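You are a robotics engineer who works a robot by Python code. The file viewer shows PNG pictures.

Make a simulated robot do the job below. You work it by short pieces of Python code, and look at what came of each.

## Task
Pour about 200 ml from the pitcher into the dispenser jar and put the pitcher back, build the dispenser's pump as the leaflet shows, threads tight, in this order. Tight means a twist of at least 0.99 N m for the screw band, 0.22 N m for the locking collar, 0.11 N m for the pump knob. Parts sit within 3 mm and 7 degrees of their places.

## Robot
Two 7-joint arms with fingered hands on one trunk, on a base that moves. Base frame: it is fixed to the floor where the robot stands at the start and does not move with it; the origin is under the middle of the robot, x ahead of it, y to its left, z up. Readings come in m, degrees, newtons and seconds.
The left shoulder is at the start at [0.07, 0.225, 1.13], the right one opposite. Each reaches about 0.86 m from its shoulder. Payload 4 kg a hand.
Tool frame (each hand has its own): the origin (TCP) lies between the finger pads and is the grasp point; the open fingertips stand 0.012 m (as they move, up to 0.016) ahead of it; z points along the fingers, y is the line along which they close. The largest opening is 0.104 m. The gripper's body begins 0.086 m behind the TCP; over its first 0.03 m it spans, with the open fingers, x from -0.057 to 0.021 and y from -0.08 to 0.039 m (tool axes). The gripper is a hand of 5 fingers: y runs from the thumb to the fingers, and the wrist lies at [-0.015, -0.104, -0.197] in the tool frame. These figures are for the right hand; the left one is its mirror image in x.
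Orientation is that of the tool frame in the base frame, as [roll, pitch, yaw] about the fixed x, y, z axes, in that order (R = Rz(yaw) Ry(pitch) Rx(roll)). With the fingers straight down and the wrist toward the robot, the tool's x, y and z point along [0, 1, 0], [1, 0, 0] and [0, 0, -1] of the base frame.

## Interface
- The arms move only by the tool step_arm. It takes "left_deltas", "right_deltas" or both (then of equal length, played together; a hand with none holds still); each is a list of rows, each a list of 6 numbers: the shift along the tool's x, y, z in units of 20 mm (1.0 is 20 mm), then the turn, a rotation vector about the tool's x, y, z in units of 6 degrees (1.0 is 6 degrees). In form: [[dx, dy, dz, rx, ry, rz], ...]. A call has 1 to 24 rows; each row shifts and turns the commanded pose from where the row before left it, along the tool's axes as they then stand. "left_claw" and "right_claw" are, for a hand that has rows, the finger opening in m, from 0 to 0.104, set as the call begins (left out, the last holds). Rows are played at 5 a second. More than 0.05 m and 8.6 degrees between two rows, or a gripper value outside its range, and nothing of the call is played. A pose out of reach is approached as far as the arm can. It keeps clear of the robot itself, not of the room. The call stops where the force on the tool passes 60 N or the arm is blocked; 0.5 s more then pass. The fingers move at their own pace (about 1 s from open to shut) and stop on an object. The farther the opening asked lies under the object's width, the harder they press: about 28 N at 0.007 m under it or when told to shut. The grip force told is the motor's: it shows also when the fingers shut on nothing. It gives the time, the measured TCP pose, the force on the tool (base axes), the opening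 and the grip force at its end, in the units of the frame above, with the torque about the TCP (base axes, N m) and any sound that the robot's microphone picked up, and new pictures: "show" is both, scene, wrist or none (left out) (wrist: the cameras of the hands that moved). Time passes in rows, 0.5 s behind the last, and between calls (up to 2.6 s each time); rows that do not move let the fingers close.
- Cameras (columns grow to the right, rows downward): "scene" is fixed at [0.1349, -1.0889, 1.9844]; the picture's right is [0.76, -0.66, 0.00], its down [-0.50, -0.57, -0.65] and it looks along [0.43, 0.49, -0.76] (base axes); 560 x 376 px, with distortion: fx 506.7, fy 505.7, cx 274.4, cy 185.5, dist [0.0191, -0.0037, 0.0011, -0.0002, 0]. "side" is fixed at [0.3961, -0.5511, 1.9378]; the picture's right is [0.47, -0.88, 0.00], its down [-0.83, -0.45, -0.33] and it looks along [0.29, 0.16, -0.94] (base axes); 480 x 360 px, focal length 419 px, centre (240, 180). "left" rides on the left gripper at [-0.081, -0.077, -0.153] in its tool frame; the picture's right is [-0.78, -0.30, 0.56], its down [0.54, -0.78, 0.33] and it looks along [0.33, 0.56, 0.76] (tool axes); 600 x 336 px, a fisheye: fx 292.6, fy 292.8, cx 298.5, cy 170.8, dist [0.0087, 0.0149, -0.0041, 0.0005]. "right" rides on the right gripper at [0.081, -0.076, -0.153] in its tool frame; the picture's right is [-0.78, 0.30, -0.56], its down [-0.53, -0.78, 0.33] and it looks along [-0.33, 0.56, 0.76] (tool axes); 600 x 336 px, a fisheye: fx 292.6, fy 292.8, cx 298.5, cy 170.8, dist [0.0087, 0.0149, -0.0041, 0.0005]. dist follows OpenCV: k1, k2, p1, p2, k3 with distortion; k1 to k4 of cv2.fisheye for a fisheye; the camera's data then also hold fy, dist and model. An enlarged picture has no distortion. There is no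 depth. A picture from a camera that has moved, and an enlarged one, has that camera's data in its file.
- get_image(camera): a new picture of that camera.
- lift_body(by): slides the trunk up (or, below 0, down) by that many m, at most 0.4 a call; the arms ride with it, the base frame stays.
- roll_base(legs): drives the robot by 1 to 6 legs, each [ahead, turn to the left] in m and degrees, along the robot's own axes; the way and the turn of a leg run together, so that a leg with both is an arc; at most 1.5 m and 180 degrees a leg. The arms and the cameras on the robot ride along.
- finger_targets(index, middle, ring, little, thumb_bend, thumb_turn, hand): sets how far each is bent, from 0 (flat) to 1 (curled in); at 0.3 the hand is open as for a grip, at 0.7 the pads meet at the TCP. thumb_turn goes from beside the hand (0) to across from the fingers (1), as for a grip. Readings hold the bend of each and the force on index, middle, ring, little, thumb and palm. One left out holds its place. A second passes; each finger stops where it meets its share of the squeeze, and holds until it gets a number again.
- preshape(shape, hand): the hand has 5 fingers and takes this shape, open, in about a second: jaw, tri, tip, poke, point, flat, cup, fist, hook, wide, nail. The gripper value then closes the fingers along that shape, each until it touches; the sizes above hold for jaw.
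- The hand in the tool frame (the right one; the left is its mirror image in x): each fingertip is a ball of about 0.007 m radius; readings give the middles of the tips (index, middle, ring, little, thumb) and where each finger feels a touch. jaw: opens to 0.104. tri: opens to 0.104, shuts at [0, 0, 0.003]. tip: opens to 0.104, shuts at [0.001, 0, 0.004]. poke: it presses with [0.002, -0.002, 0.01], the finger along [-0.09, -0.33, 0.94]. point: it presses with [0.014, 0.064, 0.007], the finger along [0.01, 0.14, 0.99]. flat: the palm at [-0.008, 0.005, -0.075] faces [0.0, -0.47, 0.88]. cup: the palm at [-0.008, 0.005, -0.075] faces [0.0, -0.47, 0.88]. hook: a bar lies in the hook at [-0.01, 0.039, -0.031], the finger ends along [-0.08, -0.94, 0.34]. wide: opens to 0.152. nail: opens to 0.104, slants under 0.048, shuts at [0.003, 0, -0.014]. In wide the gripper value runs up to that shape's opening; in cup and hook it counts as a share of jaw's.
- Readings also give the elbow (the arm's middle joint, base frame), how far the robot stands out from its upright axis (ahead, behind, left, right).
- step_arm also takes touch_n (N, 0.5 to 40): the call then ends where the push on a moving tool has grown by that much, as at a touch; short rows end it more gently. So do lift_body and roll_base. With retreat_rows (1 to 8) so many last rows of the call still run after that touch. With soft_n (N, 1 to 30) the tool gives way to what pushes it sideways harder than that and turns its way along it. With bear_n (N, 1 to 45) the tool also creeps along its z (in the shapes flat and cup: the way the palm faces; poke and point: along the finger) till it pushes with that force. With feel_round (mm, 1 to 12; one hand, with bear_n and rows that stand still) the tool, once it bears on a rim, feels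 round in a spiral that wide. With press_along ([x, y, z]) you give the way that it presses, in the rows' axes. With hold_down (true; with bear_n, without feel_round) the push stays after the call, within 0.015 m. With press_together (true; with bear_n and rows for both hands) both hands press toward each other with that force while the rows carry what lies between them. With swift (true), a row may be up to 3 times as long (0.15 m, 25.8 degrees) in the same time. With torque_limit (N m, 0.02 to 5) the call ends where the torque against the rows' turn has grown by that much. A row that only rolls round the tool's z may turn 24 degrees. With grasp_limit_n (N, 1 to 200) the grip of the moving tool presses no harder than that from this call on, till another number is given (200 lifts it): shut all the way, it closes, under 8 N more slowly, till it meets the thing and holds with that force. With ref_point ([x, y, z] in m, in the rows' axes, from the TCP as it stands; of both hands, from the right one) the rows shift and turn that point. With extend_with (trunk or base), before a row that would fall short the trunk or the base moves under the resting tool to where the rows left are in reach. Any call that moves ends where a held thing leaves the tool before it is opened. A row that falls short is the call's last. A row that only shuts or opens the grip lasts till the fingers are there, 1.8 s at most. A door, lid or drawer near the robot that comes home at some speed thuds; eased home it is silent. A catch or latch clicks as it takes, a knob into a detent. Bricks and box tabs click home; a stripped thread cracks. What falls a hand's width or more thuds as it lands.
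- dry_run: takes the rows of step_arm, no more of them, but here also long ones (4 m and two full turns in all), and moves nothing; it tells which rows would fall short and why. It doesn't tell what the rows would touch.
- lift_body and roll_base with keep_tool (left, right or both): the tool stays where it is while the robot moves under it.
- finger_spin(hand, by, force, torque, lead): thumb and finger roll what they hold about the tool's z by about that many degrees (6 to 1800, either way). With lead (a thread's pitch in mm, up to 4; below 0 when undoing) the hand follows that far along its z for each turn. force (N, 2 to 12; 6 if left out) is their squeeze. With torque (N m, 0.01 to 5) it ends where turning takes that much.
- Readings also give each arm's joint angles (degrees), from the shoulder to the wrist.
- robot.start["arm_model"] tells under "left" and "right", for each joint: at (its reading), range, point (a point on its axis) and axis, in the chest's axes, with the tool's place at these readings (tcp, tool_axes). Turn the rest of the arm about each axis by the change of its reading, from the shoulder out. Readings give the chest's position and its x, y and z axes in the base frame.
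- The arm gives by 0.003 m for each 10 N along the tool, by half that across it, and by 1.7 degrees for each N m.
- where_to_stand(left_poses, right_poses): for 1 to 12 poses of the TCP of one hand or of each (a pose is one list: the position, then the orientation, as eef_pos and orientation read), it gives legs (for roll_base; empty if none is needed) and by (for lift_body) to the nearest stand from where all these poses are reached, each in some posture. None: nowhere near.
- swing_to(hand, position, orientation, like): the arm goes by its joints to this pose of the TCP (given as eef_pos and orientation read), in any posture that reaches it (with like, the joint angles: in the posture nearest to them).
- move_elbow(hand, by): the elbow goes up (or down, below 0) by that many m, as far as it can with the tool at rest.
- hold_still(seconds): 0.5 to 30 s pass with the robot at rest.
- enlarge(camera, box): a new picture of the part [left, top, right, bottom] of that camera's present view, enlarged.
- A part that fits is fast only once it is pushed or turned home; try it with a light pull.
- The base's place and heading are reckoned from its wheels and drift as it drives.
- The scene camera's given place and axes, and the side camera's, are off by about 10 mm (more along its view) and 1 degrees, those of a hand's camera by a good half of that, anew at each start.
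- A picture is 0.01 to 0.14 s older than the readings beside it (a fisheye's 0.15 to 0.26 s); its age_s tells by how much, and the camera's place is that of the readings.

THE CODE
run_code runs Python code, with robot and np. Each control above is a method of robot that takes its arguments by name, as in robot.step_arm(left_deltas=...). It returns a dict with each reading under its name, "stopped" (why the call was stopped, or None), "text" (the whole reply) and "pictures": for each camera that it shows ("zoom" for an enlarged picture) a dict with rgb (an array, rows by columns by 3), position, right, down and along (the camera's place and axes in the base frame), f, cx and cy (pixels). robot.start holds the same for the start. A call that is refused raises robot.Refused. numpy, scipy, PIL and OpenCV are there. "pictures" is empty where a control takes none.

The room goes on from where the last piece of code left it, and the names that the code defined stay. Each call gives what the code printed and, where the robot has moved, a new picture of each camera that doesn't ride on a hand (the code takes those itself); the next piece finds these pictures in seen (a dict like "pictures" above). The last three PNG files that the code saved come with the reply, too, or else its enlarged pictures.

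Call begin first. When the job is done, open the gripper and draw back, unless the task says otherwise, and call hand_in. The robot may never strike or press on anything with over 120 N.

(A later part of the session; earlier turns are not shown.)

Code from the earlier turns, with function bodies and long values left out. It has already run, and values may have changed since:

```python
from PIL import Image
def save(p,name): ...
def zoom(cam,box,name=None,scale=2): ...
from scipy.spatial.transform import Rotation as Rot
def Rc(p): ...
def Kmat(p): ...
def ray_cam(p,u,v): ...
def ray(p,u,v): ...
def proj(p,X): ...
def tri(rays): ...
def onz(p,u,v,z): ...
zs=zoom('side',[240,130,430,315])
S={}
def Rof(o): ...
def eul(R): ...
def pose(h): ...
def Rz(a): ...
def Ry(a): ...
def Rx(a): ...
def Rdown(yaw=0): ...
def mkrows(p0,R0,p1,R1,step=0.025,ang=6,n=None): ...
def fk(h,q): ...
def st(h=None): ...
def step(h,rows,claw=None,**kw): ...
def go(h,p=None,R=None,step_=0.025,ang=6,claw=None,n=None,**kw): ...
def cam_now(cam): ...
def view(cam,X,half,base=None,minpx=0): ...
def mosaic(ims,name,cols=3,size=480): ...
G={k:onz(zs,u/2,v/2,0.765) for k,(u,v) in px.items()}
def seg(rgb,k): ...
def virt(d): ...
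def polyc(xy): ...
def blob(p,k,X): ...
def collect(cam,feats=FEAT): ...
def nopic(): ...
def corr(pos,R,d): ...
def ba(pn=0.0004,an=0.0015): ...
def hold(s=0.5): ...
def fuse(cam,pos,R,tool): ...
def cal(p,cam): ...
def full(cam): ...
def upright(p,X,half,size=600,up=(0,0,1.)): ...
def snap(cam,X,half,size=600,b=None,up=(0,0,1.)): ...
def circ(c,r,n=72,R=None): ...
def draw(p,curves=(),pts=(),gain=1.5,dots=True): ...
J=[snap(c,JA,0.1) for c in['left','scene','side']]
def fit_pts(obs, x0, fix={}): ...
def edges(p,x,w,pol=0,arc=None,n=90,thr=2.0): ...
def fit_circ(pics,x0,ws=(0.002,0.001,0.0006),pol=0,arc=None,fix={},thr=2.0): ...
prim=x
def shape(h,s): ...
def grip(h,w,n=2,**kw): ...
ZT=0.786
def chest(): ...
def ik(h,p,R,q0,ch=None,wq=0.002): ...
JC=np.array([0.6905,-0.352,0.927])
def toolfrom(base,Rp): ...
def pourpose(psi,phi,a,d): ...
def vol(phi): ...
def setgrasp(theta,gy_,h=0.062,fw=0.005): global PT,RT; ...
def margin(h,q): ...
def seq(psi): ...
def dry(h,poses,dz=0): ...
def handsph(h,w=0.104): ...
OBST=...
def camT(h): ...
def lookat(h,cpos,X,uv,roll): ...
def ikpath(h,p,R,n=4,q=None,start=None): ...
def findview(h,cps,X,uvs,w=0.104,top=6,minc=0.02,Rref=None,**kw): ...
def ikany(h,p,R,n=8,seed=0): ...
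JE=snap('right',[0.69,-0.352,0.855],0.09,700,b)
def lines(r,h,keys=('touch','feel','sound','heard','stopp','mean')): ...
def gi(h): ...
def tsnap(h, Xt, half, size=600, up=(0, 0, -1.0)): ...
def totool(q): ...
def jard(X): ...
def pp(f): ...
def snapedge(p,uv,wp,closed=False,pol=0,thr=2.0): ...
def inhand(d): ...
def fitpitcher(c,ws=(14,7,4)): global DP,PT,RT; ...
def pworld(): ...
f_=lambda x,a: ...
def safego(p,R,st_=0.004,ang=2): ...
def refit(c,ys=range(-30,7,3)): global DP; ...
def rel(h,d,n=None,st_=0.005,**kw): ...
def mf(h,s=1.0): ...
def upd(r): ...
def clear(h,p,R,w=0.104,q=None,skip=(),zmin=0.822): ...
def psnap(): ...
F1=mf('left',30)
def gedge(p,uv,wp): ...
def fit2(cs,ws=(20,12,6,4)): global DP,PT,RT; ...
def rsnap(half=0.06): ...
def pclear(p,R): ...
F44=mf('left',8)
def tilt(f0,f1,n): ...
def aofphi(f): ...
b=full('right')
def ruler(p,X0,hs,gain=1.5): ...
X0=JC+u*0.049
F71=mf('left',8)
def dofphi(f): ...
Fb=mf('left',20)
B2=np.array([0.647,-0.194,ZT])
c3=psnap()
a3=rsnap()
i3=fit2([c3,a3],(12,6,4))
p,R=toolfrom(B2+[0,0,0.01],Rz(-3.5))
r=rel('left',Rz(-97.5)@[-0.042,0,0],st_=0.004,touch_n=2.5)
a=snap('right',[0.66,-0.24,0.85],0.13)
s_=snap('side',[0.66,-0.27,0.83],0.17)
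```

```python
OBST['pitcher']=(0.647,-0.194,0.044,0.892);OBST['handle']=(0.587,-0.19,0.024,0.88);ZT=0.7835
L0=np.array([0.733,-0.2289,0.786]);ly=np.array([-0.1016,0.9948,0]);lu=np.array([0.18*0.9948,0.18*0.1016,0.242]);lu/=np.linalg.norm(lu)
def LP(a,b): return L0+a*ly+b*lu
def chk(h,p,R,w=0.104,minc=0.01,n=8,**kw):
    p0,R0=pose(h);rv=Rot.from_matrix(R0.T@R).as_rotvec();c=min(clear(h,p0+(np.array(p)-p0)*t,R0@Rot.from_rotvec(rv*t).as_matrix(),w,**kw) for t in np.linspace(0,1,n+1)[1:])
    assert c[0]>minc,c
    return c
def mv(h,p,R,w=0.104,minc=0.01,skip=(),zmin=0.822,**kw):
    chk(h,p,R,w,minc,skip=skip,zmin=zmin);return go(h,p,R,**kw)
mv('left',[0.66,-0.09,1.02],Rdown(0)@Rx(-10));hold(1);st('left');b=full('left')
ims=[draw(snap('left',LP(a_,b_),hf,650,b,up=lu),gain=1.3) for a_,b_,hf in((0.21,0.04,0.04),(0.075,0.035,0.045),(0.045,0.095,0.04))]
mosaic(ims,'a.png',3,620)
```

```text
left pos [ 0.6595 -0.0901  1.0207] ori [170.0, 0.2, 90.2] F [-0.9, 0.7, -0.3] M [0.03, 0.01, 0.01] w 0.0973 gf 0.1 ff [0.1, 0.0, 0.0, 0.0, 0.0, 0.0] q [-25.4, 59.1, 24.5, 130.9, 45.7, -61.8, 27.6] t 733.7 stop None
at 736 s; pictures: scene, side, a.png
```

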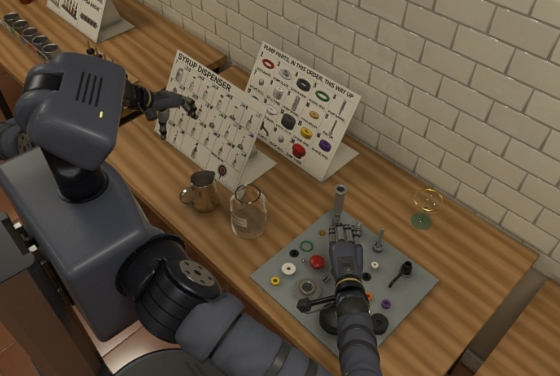

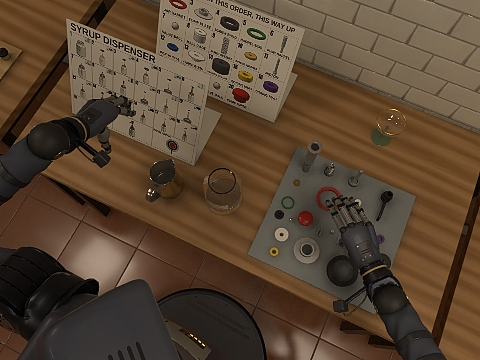

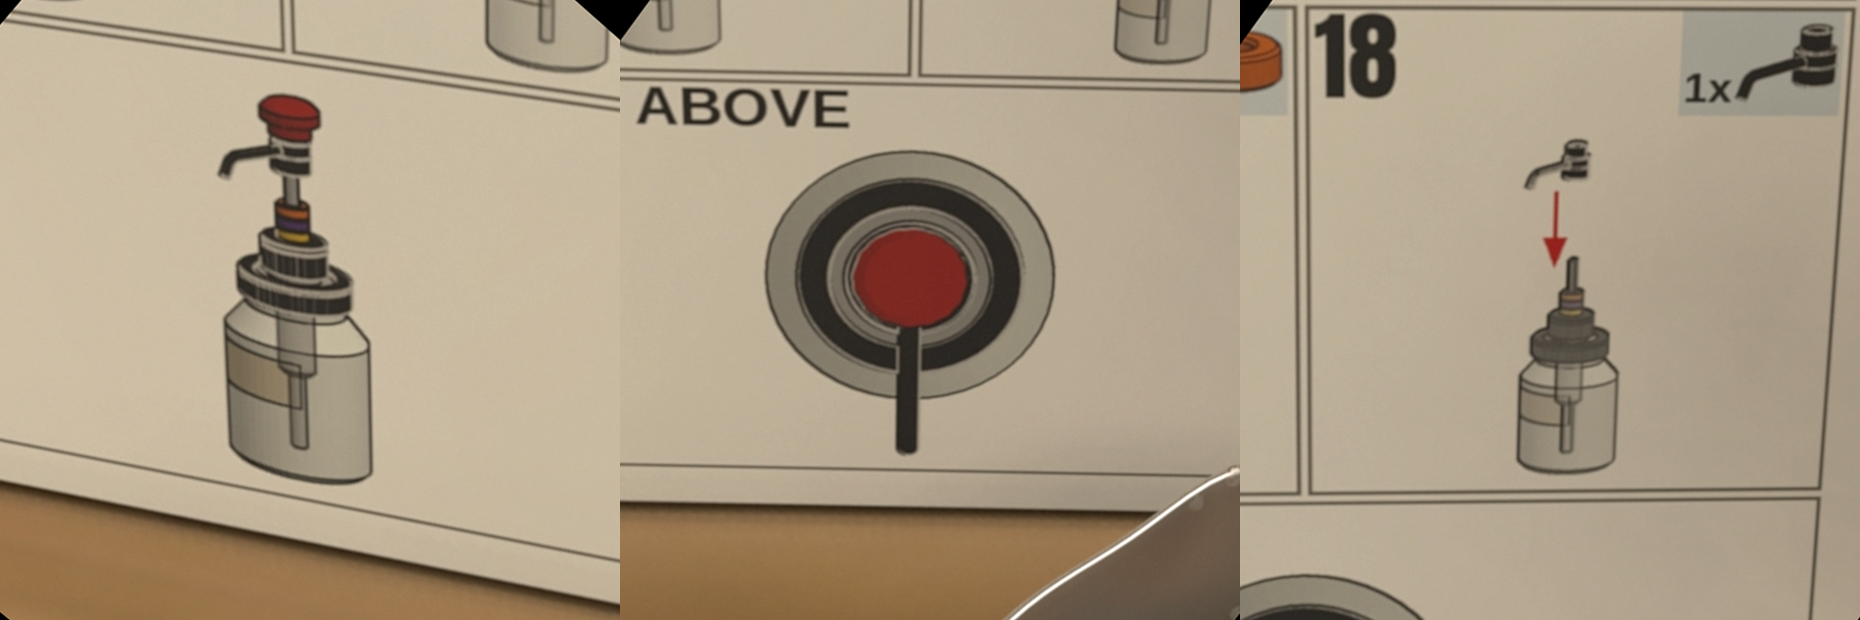

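```python
ZM=0.788;zsc=cal(zs,'side')
px2={'plate':(370,468,0.797),'band':(509,548,0.803),'collar':(659,516,0.80),'bush':(272,406,0.795),'knob':(365,344,0.802),'cage':(568,282,0.797),'ballA':(311,350,0.794),'ballB':(469,397,0.794),'blue':(505,440,0.795),'spout':(680,260,0.815),'barrel':(402,65,0.9486),'spring':(463,155,0.82),'piston':(553,202,0.80),'teeA':(263,329,0.79),'teeB':(549,335,0.79)}
for k,(u,v,z) in px2.items(): G[k]=onz(zsc,u/2,v/2,z)
print({k:G[k].round(4).tolist() for k in px2})
HALF={'plate':0.045,'band':0.055,'collar':0.04,'bush':0.028,'knob':0.032,'cage':0.02,'ballA':0.02,'ballB':0.02,'blue':0.022,'spout':0.06,'barrel':0.028,'spring':0.045,'piston':0.03,'gasket':0.045,'green':0.026,'washer':0.02,'yellow':0.02}
SV={k:[] for k in HALF}
def survey(cam,keys):
    b=full(cam)
    for k in keys:
        uv=proj(b,G[k])[0]
        if 25<uv[0]<575 and 20<uv[1]<316: SV[k].append(snap(cam,G[k],HALF[k],500,b))
mv('right',[0.72,-0.72,1.02],Rdown(15));mv('right',[0.72,-0.76,0.95],Rdown(10));hold(1);survey('right',HALF)
mosaic([draw(SV[k][-1],gain=2.2 if k in('band','collar','spout') else 1.5) for k in['plate','band','collar','bush','knob','cage','blue','spout','barrel','spring','piston','gasket'] if SV[k]],'a.png',4,420)
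```

```text
{'plate': [0.6648, -0.627, 0.797], 'band': [0.6596, -0.7342, 0.803], 'collar': [0.7303, -0.817, 0.8], 'bush': [0.6716, -0.5468, 0.795], 'knob': [0.7423, -0.585, 0.802], 'cage': [0.8571, -0.6949, 0.797], 'ballA': [0.722, -0.553, 0.794], 'ballB': [0.7453, -0.6672, 0.794], 'blue': [0.7291, -0.7023, 0.795], 'spout': [0.904, -0.7572, 0.815], 'barrel': [0.8811, -0.5208, 0.9486], 'spring': [0.9003, -0.5858, 0.82], 'piston': [0.9075, -0.6603, 0.8], 'teeA': [0.7204, -0.5154, 0.79], 'teeB': [0.8163, -0.6995, 0.79]}
at 754 s; pictures: scene, side, a.png
```

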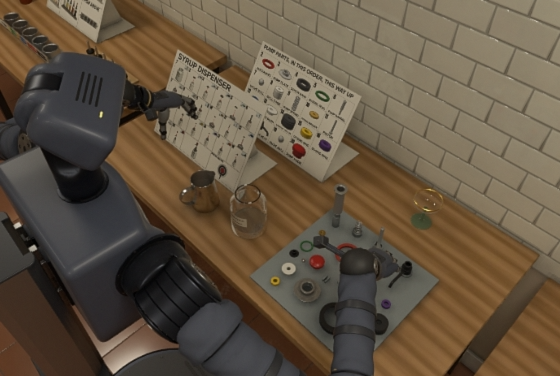

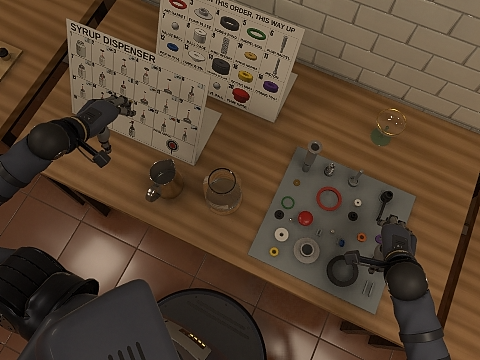

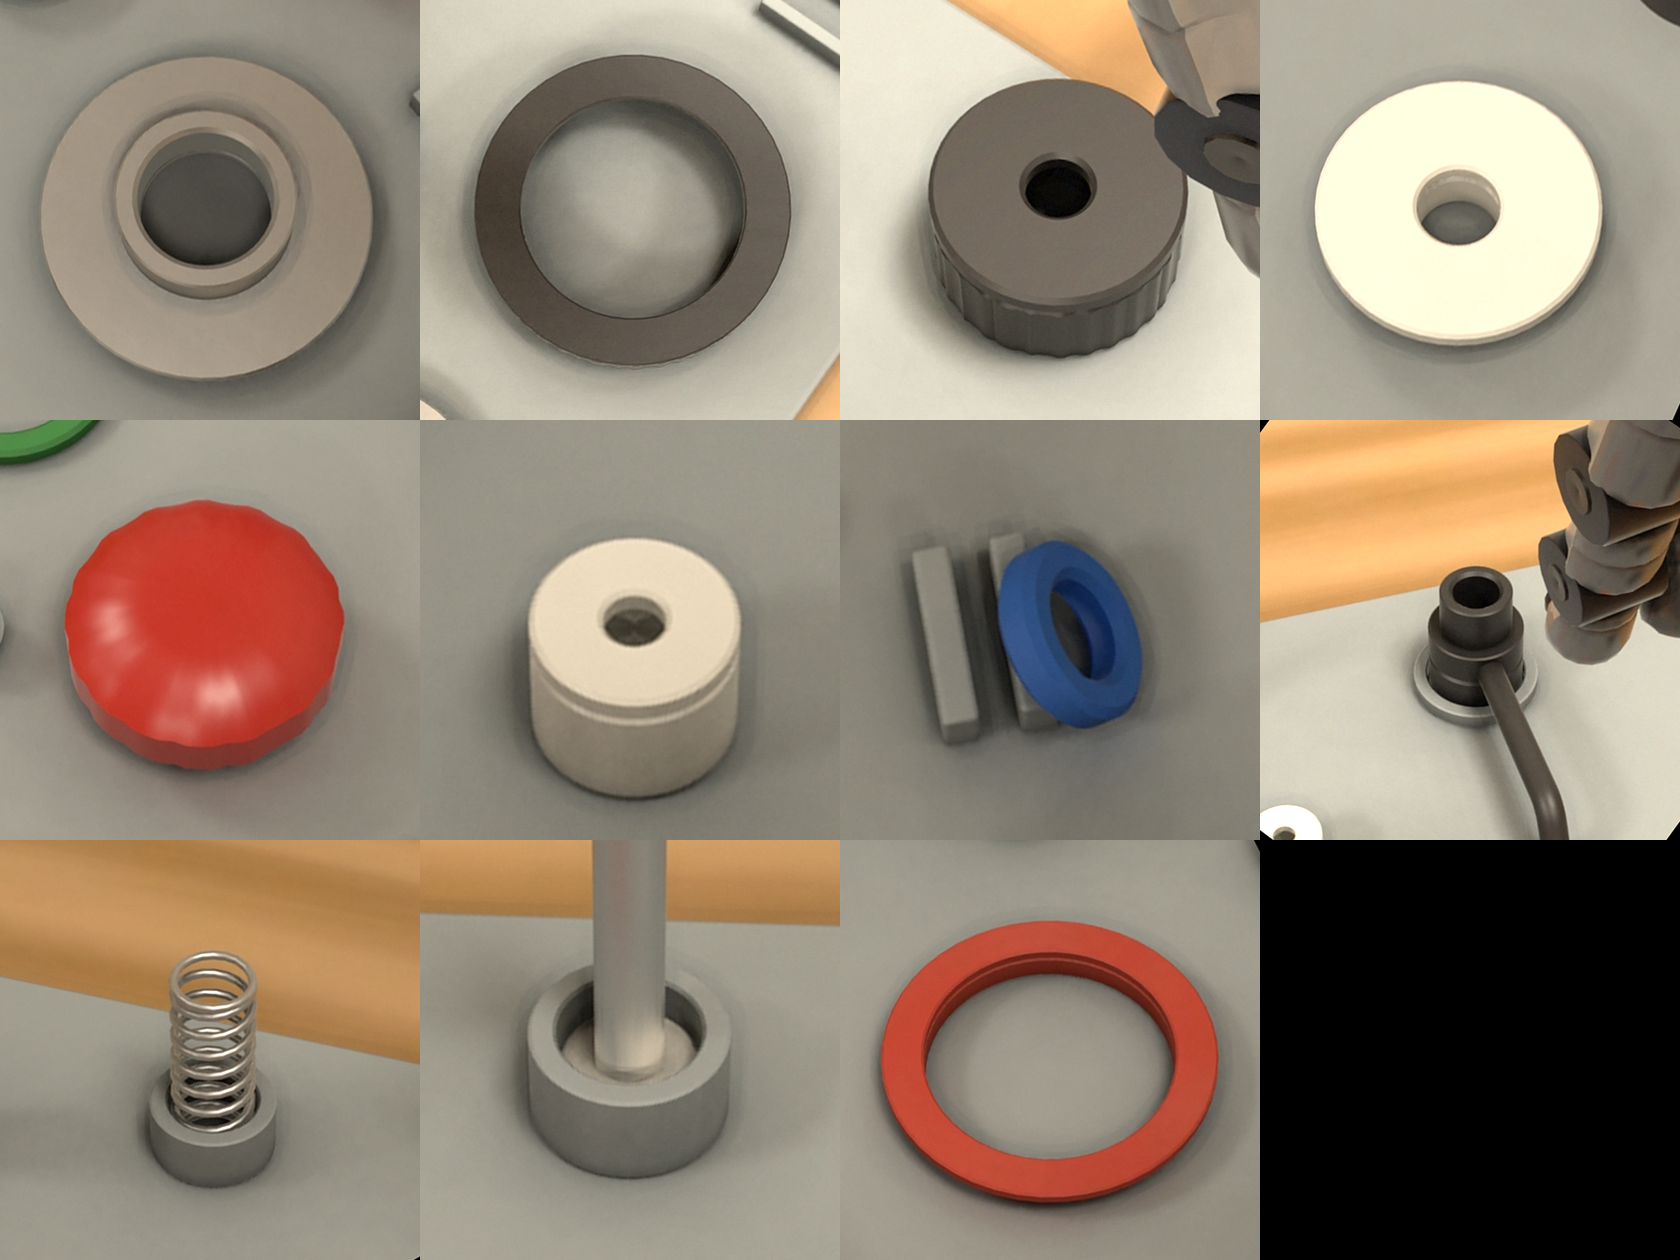

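```python
vs=findview('right',[(0.50,-0.66,0.86),(0.48,-0.62,0.85)],[0.76,-0.63,0.80],[(180,150),(150,250),(200,260)],0.09,top=5,minc=0.025)
nopic()
```

```text
0 66 ((0.5, -0.66, 0.86), (180, 150), -135) [ 0.6906 -0.703   0.8867] [-17.  40. -28. 112. -83. -26.  67.] (0.028, 'table')
1 73 ((0.5, -0.66, 0.86), (150, 250), -120) [ 0.6898 -0.6769  0.911 ] [-23.  17.  -4. 104. -22.  27.   7.] (0.038, 'table')
2 73 ((0.48, -0.62, 0.85), (150, 250), -120) [ 0.6624 -0.6651  0.91  ] [-29.  -3.   5. 106. -38.  34.   8.] (0.036, 'table')
3 74 ((0.48, -0.62, 0.85), (180, 150), -150) [ 0.6637 -0.6716  0.8999] [  2.  47. -62. 116. -73. -58.  46.] (0.049, 'table')
4 76 ((0.5, -0.66, 0.86), (180, 150), -150) [ 0.6916 -0.6832  0.9008] [ -4.  49. -47. 116. -71. -38.  48.] (0.051, 'table')
at 754 s; pictures: n.png
```

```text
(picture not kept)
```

```python
pv,Rv=vs[1];print(dry('right',[(pv+[0,0,0.12],Rv),(pv,Rv)])[:60])
mv('right',[0.70,-0.72,1.03],Rdown(10));mv('right',pv+[0,0,0.12],Rv);mv('right',pv,Rv,step_=0.012);hold(1);st('right')
G['barrelmid']=np.array([0.881,-0.521,0.87]);HALF['barrelmid']=0.09;SV['barrelmid']=[];G['pistonmid']=np.array([0.9075,-0.66,0.84]);HALF['pistonmid']=0.06;SV['pistonmid']=[]
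n0={k:len(SV[k]) for k in SV};survey('right',HALF)
ks=[k for k in['plate','band','collar','bush','knob','cage','blue','spout','barrelmid','spring','pistonmid','gasket'] if len(SV[k])>n0[k]];print(ks)
mosaic([draw(SV[k][-1],gain=2.2 if k in('band','collar','spout') else 1.5) for k in ks],'a.png',4,420)
```

```text
every row is in reach
right fingertips at the last pose, as 
right pos [ 0.6888 -0.6769  0.9112] ori [114.3, 28.0, 107.5] F [-0.1, 0.3, 0.1] M [-0.01, 0.02, 0.01] w 0.0958 gf 0.0 ff [0.0, 0.1, 0.0, 0.0, 0.0, 0.0] q [-23.1, 8.3, 3.5, 103.8, -42.7, 32.2, 23.7] t 765.2 stop None
['plate', 'bush', 'knob', 'cage', 'barrelmid', 'spring', 'pistonmid', 'gasket']
at 775 s; pictures: scene, side, a.png
```

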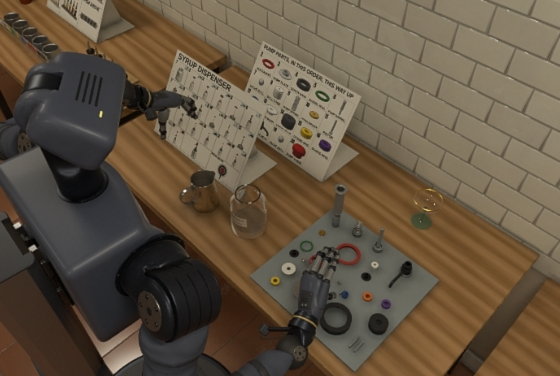

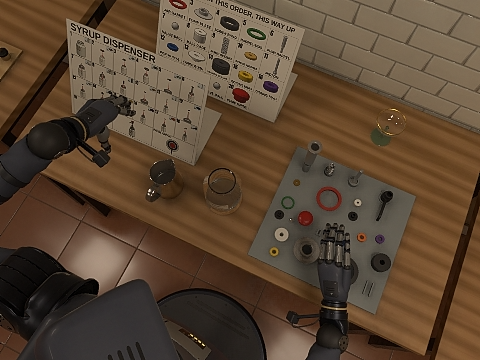

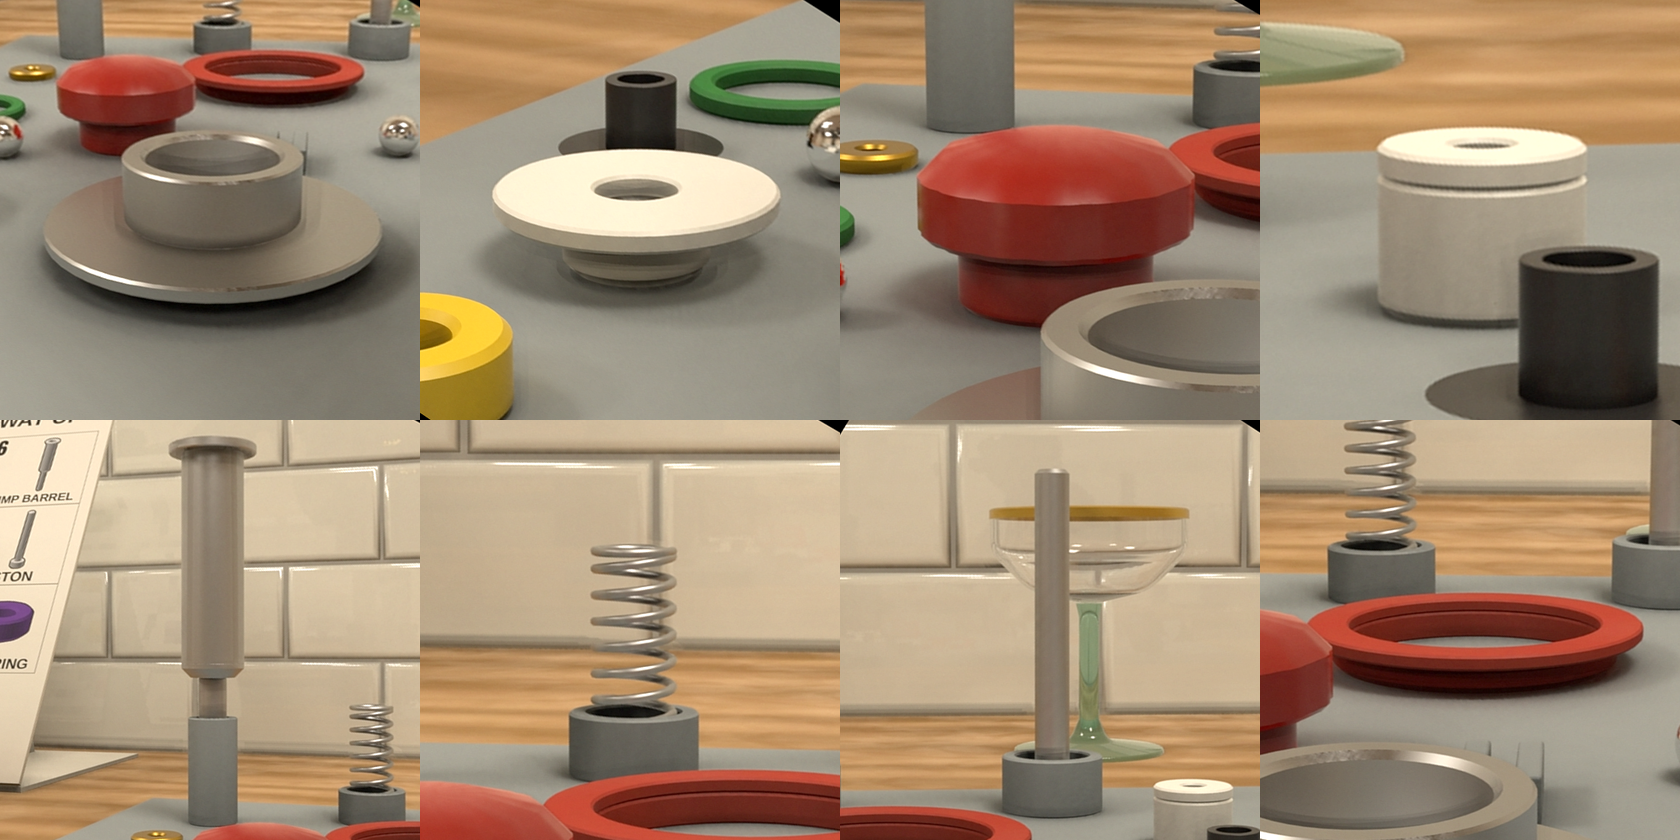

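```python
mv('right',pv+[0.0,-0.16,0.005],Rv,step_=0.015);hold(1);st('right')
n0={k:len(SV[k]) for k in SV};G['spout']=np.array([0.885,-0.757,0.81]);survey('right',['band','collar','spout','blue','ballB','plate'])
ks=[k for k in['band','collar','spout','blue'] if len(SV[k])>n0[k]];print(ks)
mosaic([draw(SV[k][-1],gain=2.2 if k in('band','collar','spout') else 1.5) for k in ks],'a.png',4,450)
def rz(p,c,uvs,s=1.0):
    c=np.array([c[0],c[1],0.]);n=c-p['position'];n[2]=0;n/=np.linalg.norm(n);t=np.cross(n,[0,0,1]);out=[]
    for u,v in uvs:
        o,d=ray(p,u*s,v*s);X=o+d*((c-o)@n)/(d@n);out.append((round(float((X-c)@t)*1e3,1),round(float(X[2]-ZM)*1e3,1)))
    return out
s=500/420
print('plate',rz(SV['plate'][1],G['plate'],[(44,228),(382,232),(122,153),(303,156),(142,155),(283,157),(122,215)],s))
print('bush',rz(SV['bush'][1],G['bush'],[(73,192),(360,196),(73,205),(139,250),(283,253),(143,265),(171,188),(263,189)],s))
print('knob',rz(SV['knob'][1],G['knob'],[(77,178),(354,178),(79,230),(120,260),(312,260),(120,300),(215,125)],s))
print('cage',rz(SV['cage'][1],G['cage'],[(118,145),(326,147),(120,300),(194,146),(254,146)],s))
print('barrel',rz(SV['barrelmid'][0],G['barrelmid'],[(168,27),(256,27),(168,20),(168,33),(181,100),(244,100),(182,248),(192,260),(198,280),(226,280),(189,297),(237,297),(189,400)],s))
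print('spring',rz(SV['spring'][1],G['spring'],[(170,130),(257,132),(214,126),(149,294),(279,294),(150,355)],s))
print('piston',rz(SV['pistonmid'][0],G['pistonmid'],[(195,55),(229,55),(210,49),(162,338),(262,338),(163,390)],s))
print('gasket',rz(SV['gasket'][1],G['gasket'],[(47,210),(383,210),(383,220),(370,240),(95,208),(335,208)],s))
```

```text
right pos [ 0.6905 -0.8374  0.9172] ori [113.9, 28.3, 107.1] F [0.4, 0.4, -0.8] M [-0.03, 0.01, 0.03] w 0.0958 gf 0.1 ff [0.1, 0.1, 0.1, 0.1, 0.1, 0.1] q [-21.9, 24.7, 15.1, 92.4, -28.7, 43.7, 28.2] t 780.8 stop None
['band', 'collar', 'spout', 'blue']
plate [(-35.8, 4.7), (37.3, 3.8), (-18.3, 21.6), (19.5, 21.0), (-14.1, 21.2), (15.4, 20.8), (-18.8, 7.8)]
bush [(-18.1, 9.5), (20.0, 8.9), (-18.2, 7.6), (-9.5, 1.3), (9.9, 0.9), (-9.0, -0.8), (-5.1, 10.0), (7.1, 9.9)]
knob [(-20.1, 18.9), (21.9, 18.9), (-20.0, 10.8), (-13.7, 6.1), (15.7, 6.1), (-13.8, -0.3), (0.8, 27.1)]
cage [(-8.7, 15.2), (11.1, 15.0), (-8.6, 0.2), (-1.5, 15.1), (4.2, 15.1)]
barrel [(-17.9, 160.6), (20.0, 160.6), (-17.9, 163.7), (-17.9, 158.0), (-12.3, 129.1), (14.8, 129.1), (-11.8, 65.5), (-7.5, 60.4), (-5.0, 51.9), (7.0, 51.9), (-8.8, 44.6), (11.7, 44.6), (-8.8, 0.7)]
spring [(-8.4, 49.1), (10.1, 48.6), (0.9, 49.9), (-13.0, 13.7), (14.9, 13.7), (-12.9, 0.4)]
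piston [(-4.1, 96.0), (5.5, 96.0), (0.1, 97.7), (-13.7, 15.1), (15.0, 15.1), (-13.4, 0.1)]
gasket [(-34.8, 6.7), (37.2, 6.7), (37.2, 4.5), (34.5, 0.1), (-24.5, 7.1), (26.9, 7.1)]
at 785 s; pictures: scene, side, a.png
```

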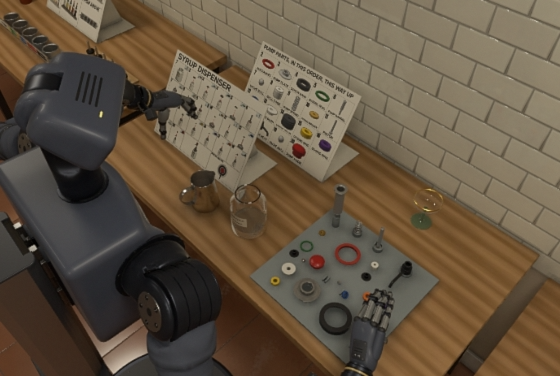

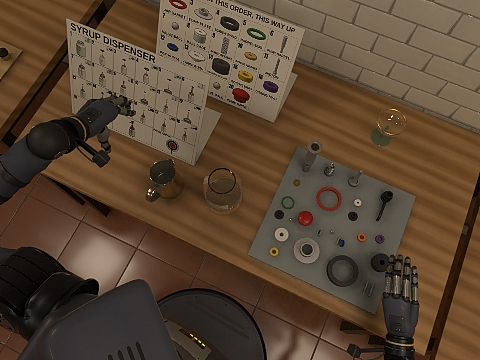

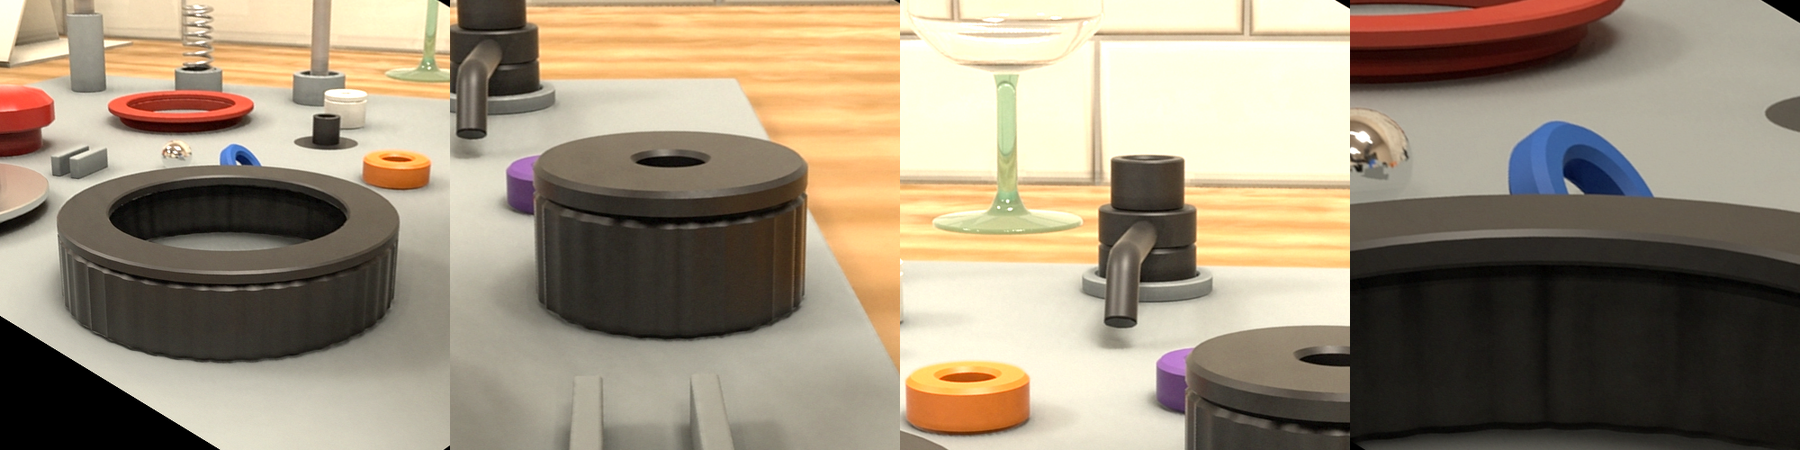

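```python
mv('right',pv+[0.0,-0.14,0.12],Rv);mv('right',[0.74,-0.70,1.03],Rdown(10));hold(1)
G['barrel']=np.array([0.881,-0.521,0.949]);survey('right',['plate','band','collar','bush','knob','cage','spout','barrel','gasket','green','washer'])
PART={}
for k,z,r_ in[('gasket',7.5,36),('gasket',7.5,25.7),('plate',21,18.6),('plate',5,36.3),('band',18,41.3),('band',18,29.5),('collar',24,23.5),('collar',24,6.3),('bush',9.7,19),('cage',15,9.7)]:
    x,e,n=fit_circ(SV[k],[G[k][0],G[k][1],ZM+z/1e3,r_/1e3],ws=(0.0025,0.0012,0.0006));PART.setdefault(k,x);print(k,x[:2],round((x[2]-ZM)*1e3,1),round(x[3]*1e3,1),e,n)
def jargrasp(c,az,theta=15,h=0.07,fw=0.0):
    t=np.radians(theta);zt=np.array([np.cos(t),0,-np.sin(t)]);R=Rz(az)@np.stack([np.cross([0,1,0],zt),[0,1,0],zt],1);return np.array([c[0],c[1],ZT+h])+Rz(az)@[fw,0,0],R
for az in(-10,-20,-30):
    p,R=jargrasp(JC,az);bk=Rz(az)@[-0.04,0,0]
    print(az,clear('left',p,R,0.13,skip=('jar','neck')),clear('left',p+bk,R,0.13,skip=('jar','neck')),dry('left',[(np.array([0.62,-0.25,1.05]),Rdown(0)),(p+bk+[0,0,0.16],R),(p+bk,R),(p,R)])[:70])
nopic()
```

```text
gasket [ 0.8276 -0.6192] 8.6 35.9 0.12 [90, 81, 90]
gasket [ 0.8278 -0.6191] 8.6 26.8 0.11 [89, 82, 89]
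plate [ 0.6642 -0.6265] 20.8 18.6 0.144 [82, 56, 63, 90]
plate [ 0.6644 -0.6265] 4.7 35.8 0.134 [90, 39, 39, 90]
band [ 0.6591 -0.7348] 19.4 40.9 0.06 [90, 87]
band [ 0.6592 -0.7349] 19.3 28.9 0.187 [82, 86]
collar [ 0.7283 -0.8165] 24.6 23.2 0.083 [72, 82, 51]
collar [ 0.728  -0.8166] 23.6 6.1 0.097 [86, 56, 13]
bush [ 0.6701 -0.5475] 10.4 19.0 0.149 [90, 71, 90]
cage [ 0.8531 -0.6951] 15.7 9.9 0.105 [90, 89, 89]
-10 (0.021, 'table') (0.017, 'pitcher') left hand would fall short: row 1, 2, 3 (row 1: joint 4 at its end (1 
-20 (0.017, 'pitcher') (0.006, 'pitcher') left hand would fall short: row 1, 2, 3 (row 1: joint 4 at its end (1 
-30 (0.019, 'pitcher') (-0.008, 'pitcher') left hand would fall short: row 1, 2, 3 (row 1: joint 4 at its end (1
at 803 s; pictures: scene, side, n.png
```

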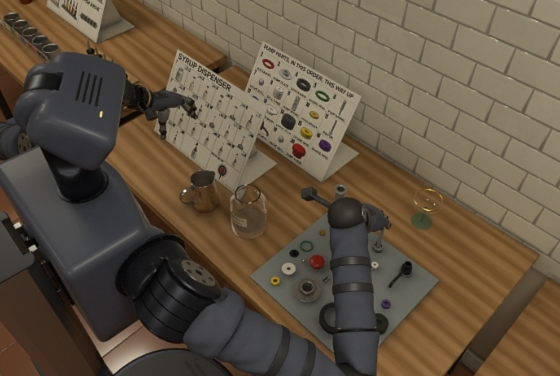

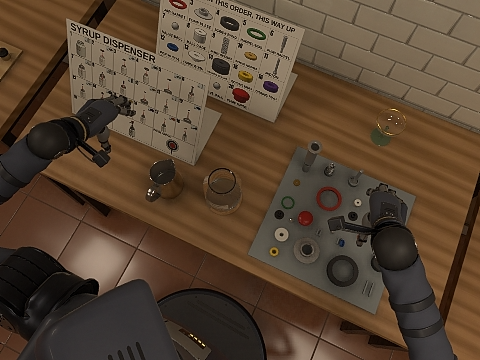

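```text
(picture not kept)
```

```python
for az in(-15,-25):
    p,R=jargrasp(JC,az);bk=Rz(az)@[-0.018,0,0]
    way=[(np.array([0.70,-0.26,1.03]),Rdown(-25)),(p+bk+[0,0,0.16],R),(p+bk,R),(p,R)]
    print(az,clear('left',p+bk,R,0.13,skip=('jar','neck')),dry('left',way)[:260])
    q=S['left_joint angles'];s0=pose('left')
    for a_,b_ in way:
        q,e=ikpath('left',a_,b_,3,q,s0);s0=(a_,b_);print('  ',q.round(0),round(e),(fk('left',q)[2][3]+chest()).round(2))
nopic()
```

```text
-15 (0.014, 'pitcher') left hand would fall short: row 3, 4 (row 3: joint 7 at its end (1 is at the shoulder); short by 0.008 m and 0.0 degrees; another posture of the arm reaches the last pose; with extend_with the robot looks for a place from which the rows are in reach)
left fing
   [ 26.  46. -21. 126.  50. -85.  18.] 0 [ 0.41 -0.02  1.08]
   [-25.  -8. -27. 127. -74. -48. 135.] 0 [ 0.17 -0.31  0.98]
   [-21.   1. -27.  99. -90. -49. 172.] 5 [ 0.19 -0.26  0.97]
   [-18.  -0. -26.  97. -90. -49. 172.] 3 [ 0.21 -0.26  0.96]
-25 (0.006, 'pitcher') every row is in reach
left fingertips at the last pose, as now bent (base frame): [[0.718, -0.307, 0.857], [0.715, -0.3, 0.841], [0.708, -0.296, 0.827], [0.687, -0.292, 0.816], [0.668, -0.404, 0.852]]
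   [ 26.  46. -21. 126.  50. -85.  18.] 0 [ 0.41 -0.02  1.08]
   [-28.  -8. -19. 131. -55. -35. 119.] 0 [ 0.15 -0.31  0.99]
   [-24.   3. -21. 102. -90. -34. 172.] 3 [ 0.18 -0.24  0.97]
   [-21.   2. -22. 100. -90. -35. 172.] 0 [ 0.19 -0.25  0.97]
at 808 s; pictures: scene, side, n.png
```

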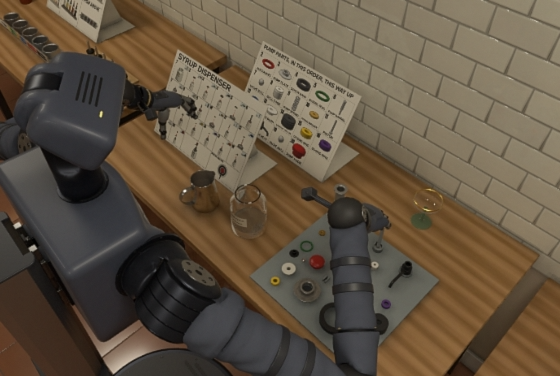

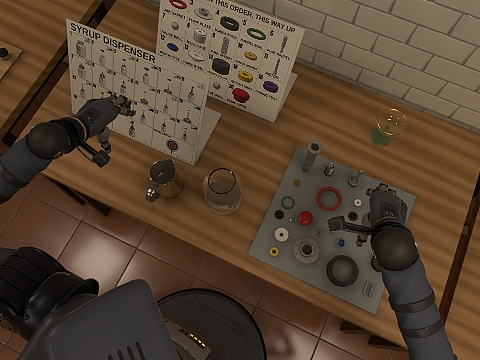

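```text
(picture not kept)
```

```python
JAZ=-18;pj,Rj=jargrasp(JC,JAZ);bk=Rz(JAZ)@[-0.015,0,0];ph=pj+bk+[0.03,0,0.21]
q,e=ik('left',ph,Rj,[-10,25,-30,130,100,50,-20]);print(q,e);q2,e=ikpath('left',pj,Rj,4,q,(ph,Rj));print(q2,e,fk('left',q2)[2][3]+chest())
mv('left',[0.70,-0.24,1.06],Rdown(-15));mv('left',[0.73,-0.33,1.1],Rdown(-25));hold(1)
b=full('left');LB=snap('left',[0.65,-0.352,0.85],0.07,600,b);JT=snap('left',JC,0.05,600,b)
r=upd(robot.swing_to(hand='left',position=ph.tolist(),orientation=eul(Rj).tolist(),like=q.tolist()));st('left');print(S['left_elbow'])
shape('left','wide');grip('left',0.13,3);print(S['left_fingertips'],S['left_gripper_width']);print(dry('left',[(pj+bk+[0,0,0.16],Rj),(pj+bk,Rj),(pj,Rj)])[:200])
mosaic([draw(LB),draw(JT,[circ(JC,0.036)])],'a.png',2,600)
```

```text
[ -6.1932   7.694  -35.4975 131.5818 121.7674  70.541  -49.692 ] 0.0006538073335953042
[-10.5381  13.2329 -40.7128  97.3741 101.5683  60.7366  -5.2096] 3.368490773458033e-05 [ 0.2472 -0.1898  0.9593]
left pos [ 0.7063 -0.3483  1.0625] ori [179.3, 74.8, 161.6] F [-0.5, 0.3, -0.6] M [0.03, 0.05, -0.04] w 0.0973 gf 0.1 ff [0.0, 0.1, 0.0, 0.1, 0.1, 0.0] q [35.6, 34.6, -77.8, 131.7, 141.7, 109.1, -17.5] t 822.7 stop None
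[0.4611, -0.0795, 1.0534]
[[-0.0055, 0.071, -0.005], [0.0107, 0.0727, -0.004], [0.027, 0.0722, -0.0078], [0.0433, 0.0692, -0.0291], [-0.0005, -0.0734, -0.0064]] 0.1299
every row is in reach
left fingertips at the last pose, as now bent (base frame): [[0.71, -0.283, 0.861], [0.707, -0.281, 0.844], [0.699, -0.279, 0.83], [0.675, -0.274, 0.82], [0.662, -0.419, 0.856]]
at 827 s; pictures: scene, side, a.png
```

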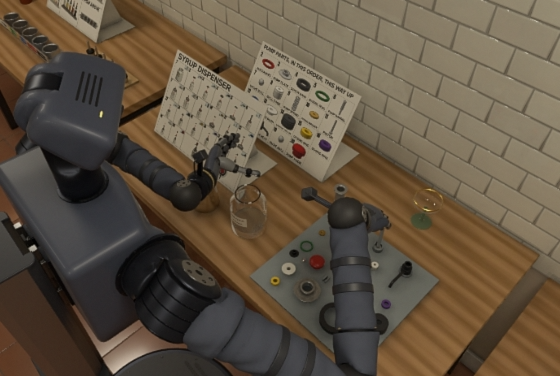

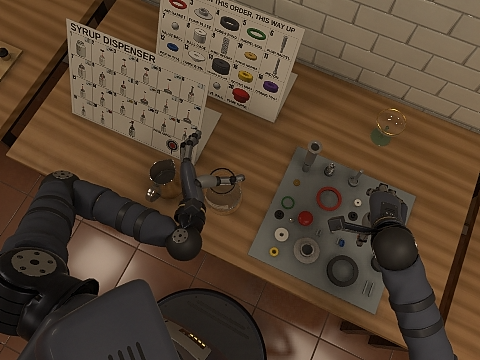

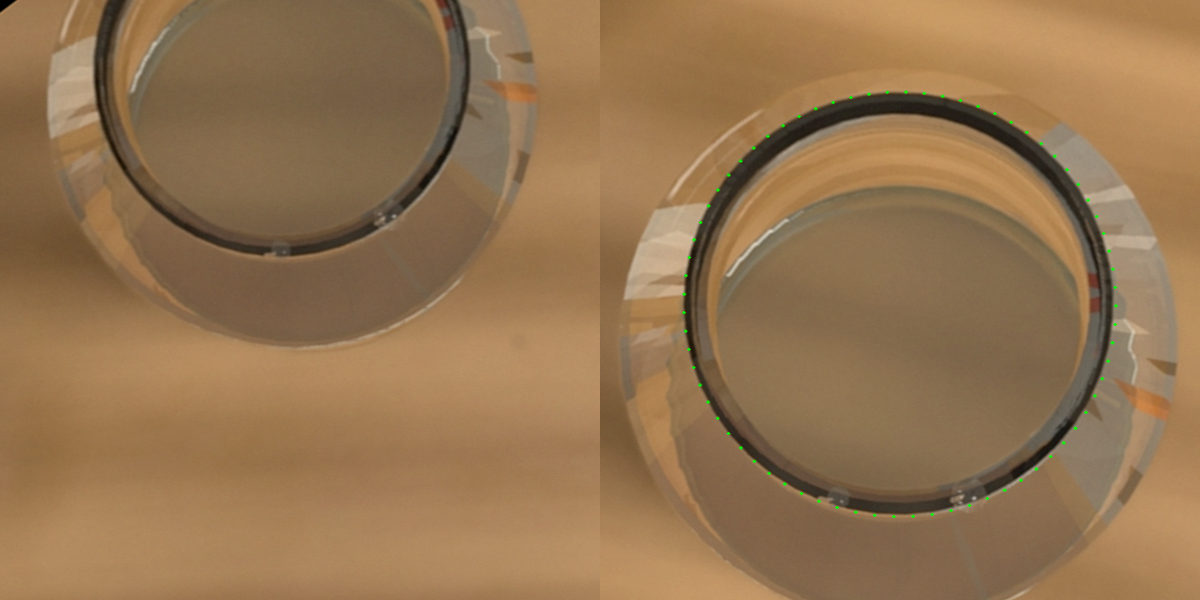

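```python
mv('left',pj+bk+[0,0,0.15],Rj,0.13,skip=('jar','neck'));hold(0.8);LB=snap('left',[0.65,-0.352,0.85],0.07,600)
r=mv('left',pj+bk,Rj,0.13,0.005,skip=('jar','neck'),step_=0.005,touch_n=2.5);gi('left');st('left');print(S['left_elbow'])
if not r['stopped']:
    r=go('left',pj-Rz(JAZ)@[0.002,0,0],Rj,0.002,touch_n=2);gi('left')
if not r['stopped']:
    grip('left',0.08,3,grasp_limit_n=4);gi('left')
hold(0.8);c=snap('left',JC-[0,0,0.02],0.07);s_=snap('scene',JC-[0.03,0,0.05],0.12)
mosaic([draw(LB),draw(c,[circ(JC,0.036)]),draw(s_,[circ(JC,0.036)])],'a.png',3,550)
```

```text
w 0.1296 gf 0.1 ff [0.1, 0.1, 0.0, 0.0, 0.0, 0.0] touch None
left pos [ 0.6774 -0.3475  0.8529] ori [-179.8, 75.3, 162.2] F [0.8, -0.3, 0.4] M [-0.02, 0.0, 0.01] w 0.1296 gf 0.1 ff [0.1, 0.1, 0.0, 0.0, 0.0, 0.0] q [11.9, 28.9, -75.2, 99.1, 121.1, 88.1, 6.2] t 840.1 stop None
[0.3577, -0.1102, 0.9898]
w 0.1296 gf 0.0 ff [0.0, 0.0, 0.1, 0.1, 0.1, 0.1] touch None
w 0.1044 gf 4.1 ff [5.0, 0.1, 1.0, 0.0, 6.5, 0.1] touch [[-0.0077, 0.0483, -0.0168], None, [0.0268, 0.0493, 0.0016], None, [-0.0018, -0.0481, -0.0178]]
at 848 s; pictures: scene, side, a.png
```

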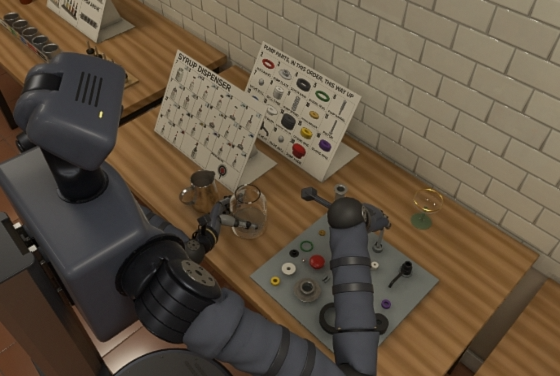

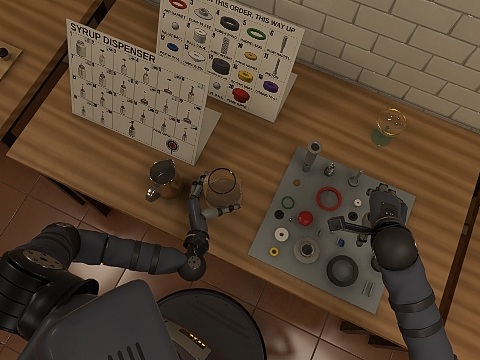

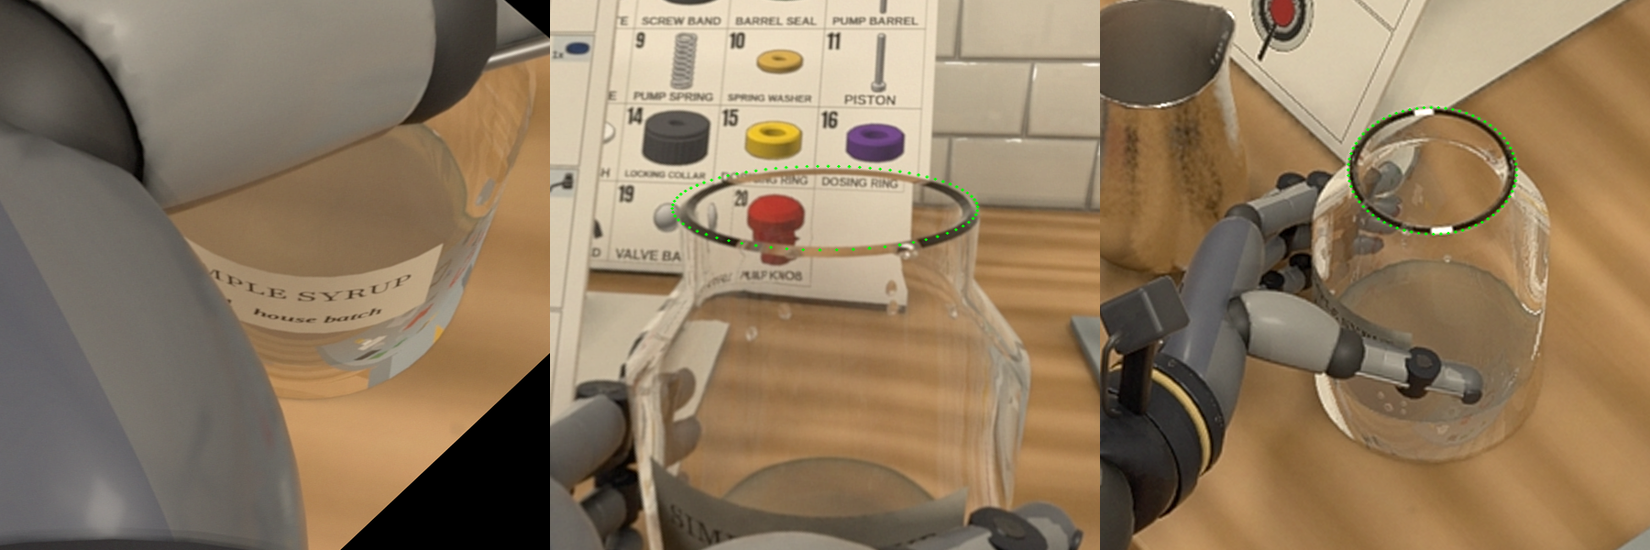

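```python
def oncyl(p,u,v,c,r):
    o,d=ray(p,u,v);e=o[:2]-c[:2];A=d[:2]@d[:2];B=2*e@d[:2];C=e@e-r*r;t=(-B-np.sqrt(max(B*B-4*A*C,0)))/(2*A);X=o+d*t;return round(np.degrees(np.arctan2(*(X-c)[1::-1]))%360,1),round(X[2],4)
k=600/550
print(oncyl(c,101*k,458*k,JC,0.052),oncyl(c,418*k,488*k,JC,0.052),oncyl(LB,443*k,244*k,JC,0.052),oncyl(J[1],278,432,JC,0.052),oncyl(J[2],323,448,JC,0.052),oncyl(J[0],229,443,JC,0.052),oncyl(JE,226*7/6,277*7/6,JC,0.052))
grip('left',0.116,3);r=rel('left',Rz(JAZ)@[0.011,0,0],st_=0.0015,touch_n=2);gi('left')
grip('left',0.085,3,grasp_limit_n=5);gi('left');print(mf('left'))
grip('left',0.085,3,grasp_limit_n=12);gi('left');print(mf('left'),S['left_moment'])
nopic()
```

```text
(np.float64(144.6), np.float64(0.8783)) (np.float64(226.9), np.float64(0.8762)) (np.float64(229.1), np.float64(0.8722)) (np.float64(225.3), np.float64(0.879)) (np.float64(224.9), np.float64(0.8762)) (np.float64(142.4), np.float64(0.8795)) (np.float64(227.0), np.float64(0.8779))
w 0.1146 gf 0.1 ff [0.2, 0.0, 0.1, 0.1, 1.3, 0.0] touch [None, None, None, None, [-0.005, -0.0371, -0.0483]]
w 0.1081 gf 5.5 ff [8.3, 0.7, 1.2, 0.0, 7.7, 0.0] touch [[-0.0087, 0.0471, -0.0275], [0.0114, 0.0483, 0.0031], [0.0259, 0.05, 0.0013], None, [-0.0025, -0.0486, -0.0288]]
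[-0.65  1.85 -0.08]
w 0.1087 gf 12.6 ff [9.3, 3.2, 2.9, 0.1, 16.3, 0.0] touch [[-0.0082, 0.0467, -0.028], [0.0107, 0.0501, 0.0022], [0.0269, 0.05, 0.0008], None, [-0.0022, -0.0486, -0.0285]]
[-1.76  1.12 -0.06] [0.01, -0.11, 0.0]
at 860 s; pictures: scene, side, n.png
```

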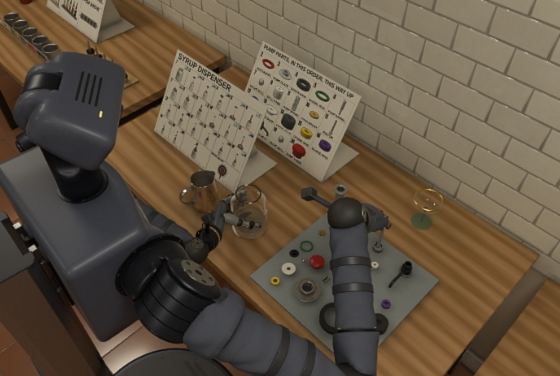

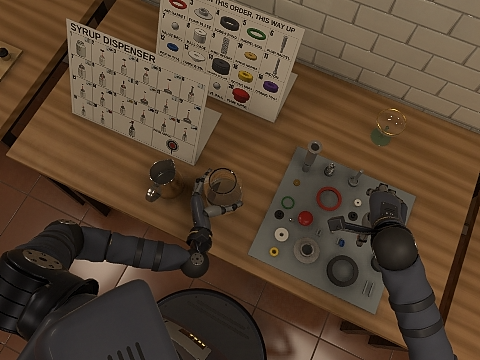

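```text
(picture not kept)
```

```python
def jarfit(cams=('left','side','scene'),x0=None,r=0.0355):
    ps=[snap(c,JC,0.05) for c in cams];x=fit_circ(ps,np.r_[JC,r] if x0 is None else x0,ws=(0.003,0.0015,0.0008),pol=1);print('jar',x);return x[0],ps
grip('left',0.085,3,grasp_limit_n=20);gi('left');print(mf('left'),S['left_moment'])
grip('left',0.085,3,grasp_limit_n=200);gi('left');print(mf('left',2),S['left_moment']);gi('left');st('left')
x,ps=jarfit();mosaic([draw(p,[circ(x[:3],x[3]),circ(JC,0.0355)]) for p in ps],'a.png',3,500)
```

```text
w 0.1034 gf 20.4 ff [16.6, 5.7, 3.3, 0.0, 25.7, 0.1] touch [[-0.0082, 0.0464, -0.0267], [0.0104, 0.0492, 0.0038], [0.0269, 0.05, 0.0011], None, [-0.0016, -0.0488, -0.0277]]
[-1.86 -1.88 -0.09] [0.08, -0.08, -0.01]
w 0.0955 gf 27.8 ff [26.0, 9.6, 5.2, 0.1, 43.6, 0.0] touch [[-0.0083, 0.0487, -0.0274], [0.0111, 0.0507, 0.0045], [0.0276, 0.0515, 0.0009], None, [-0.0026, -0.0469, -0.0284]]
[-1.75 -0.84 -0.09] [0.03, -0.08, -0.02]
w 0.0962 gf 28.0 ff [27.8, 9.8, 4.5, 0.0, 42.7, 0.0] touch [[-0.0087, 0.0493, -0.0263], [0.0109, 0.0505, 0.0048], [0.0269, 0.0523, 0.0015], None, [-0.0019, -0.0471, -0.0275]]
left pos [ 0.6976 -0.3541  0.854 ] ori [-179.2, 74.7, 162.6] F [-1.6, 0.4, 0.0] M [0.03, -0.08, -0.02] w 0.0962 gf 28.0 ff [27.8, 9.8, 4.5, 0.0, 42.7, 0.0] q [14.5, 27.2, -74.8, 96.9, 123.6, 86.7, 5.2] t 868.0 stop None
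jar (array([ 0.6932, -0.352 ,  0.9262,  0.0358]), np.float64(0.125), [66, 90, 82])
at 872 s; pictures: scene, side, a.png
```

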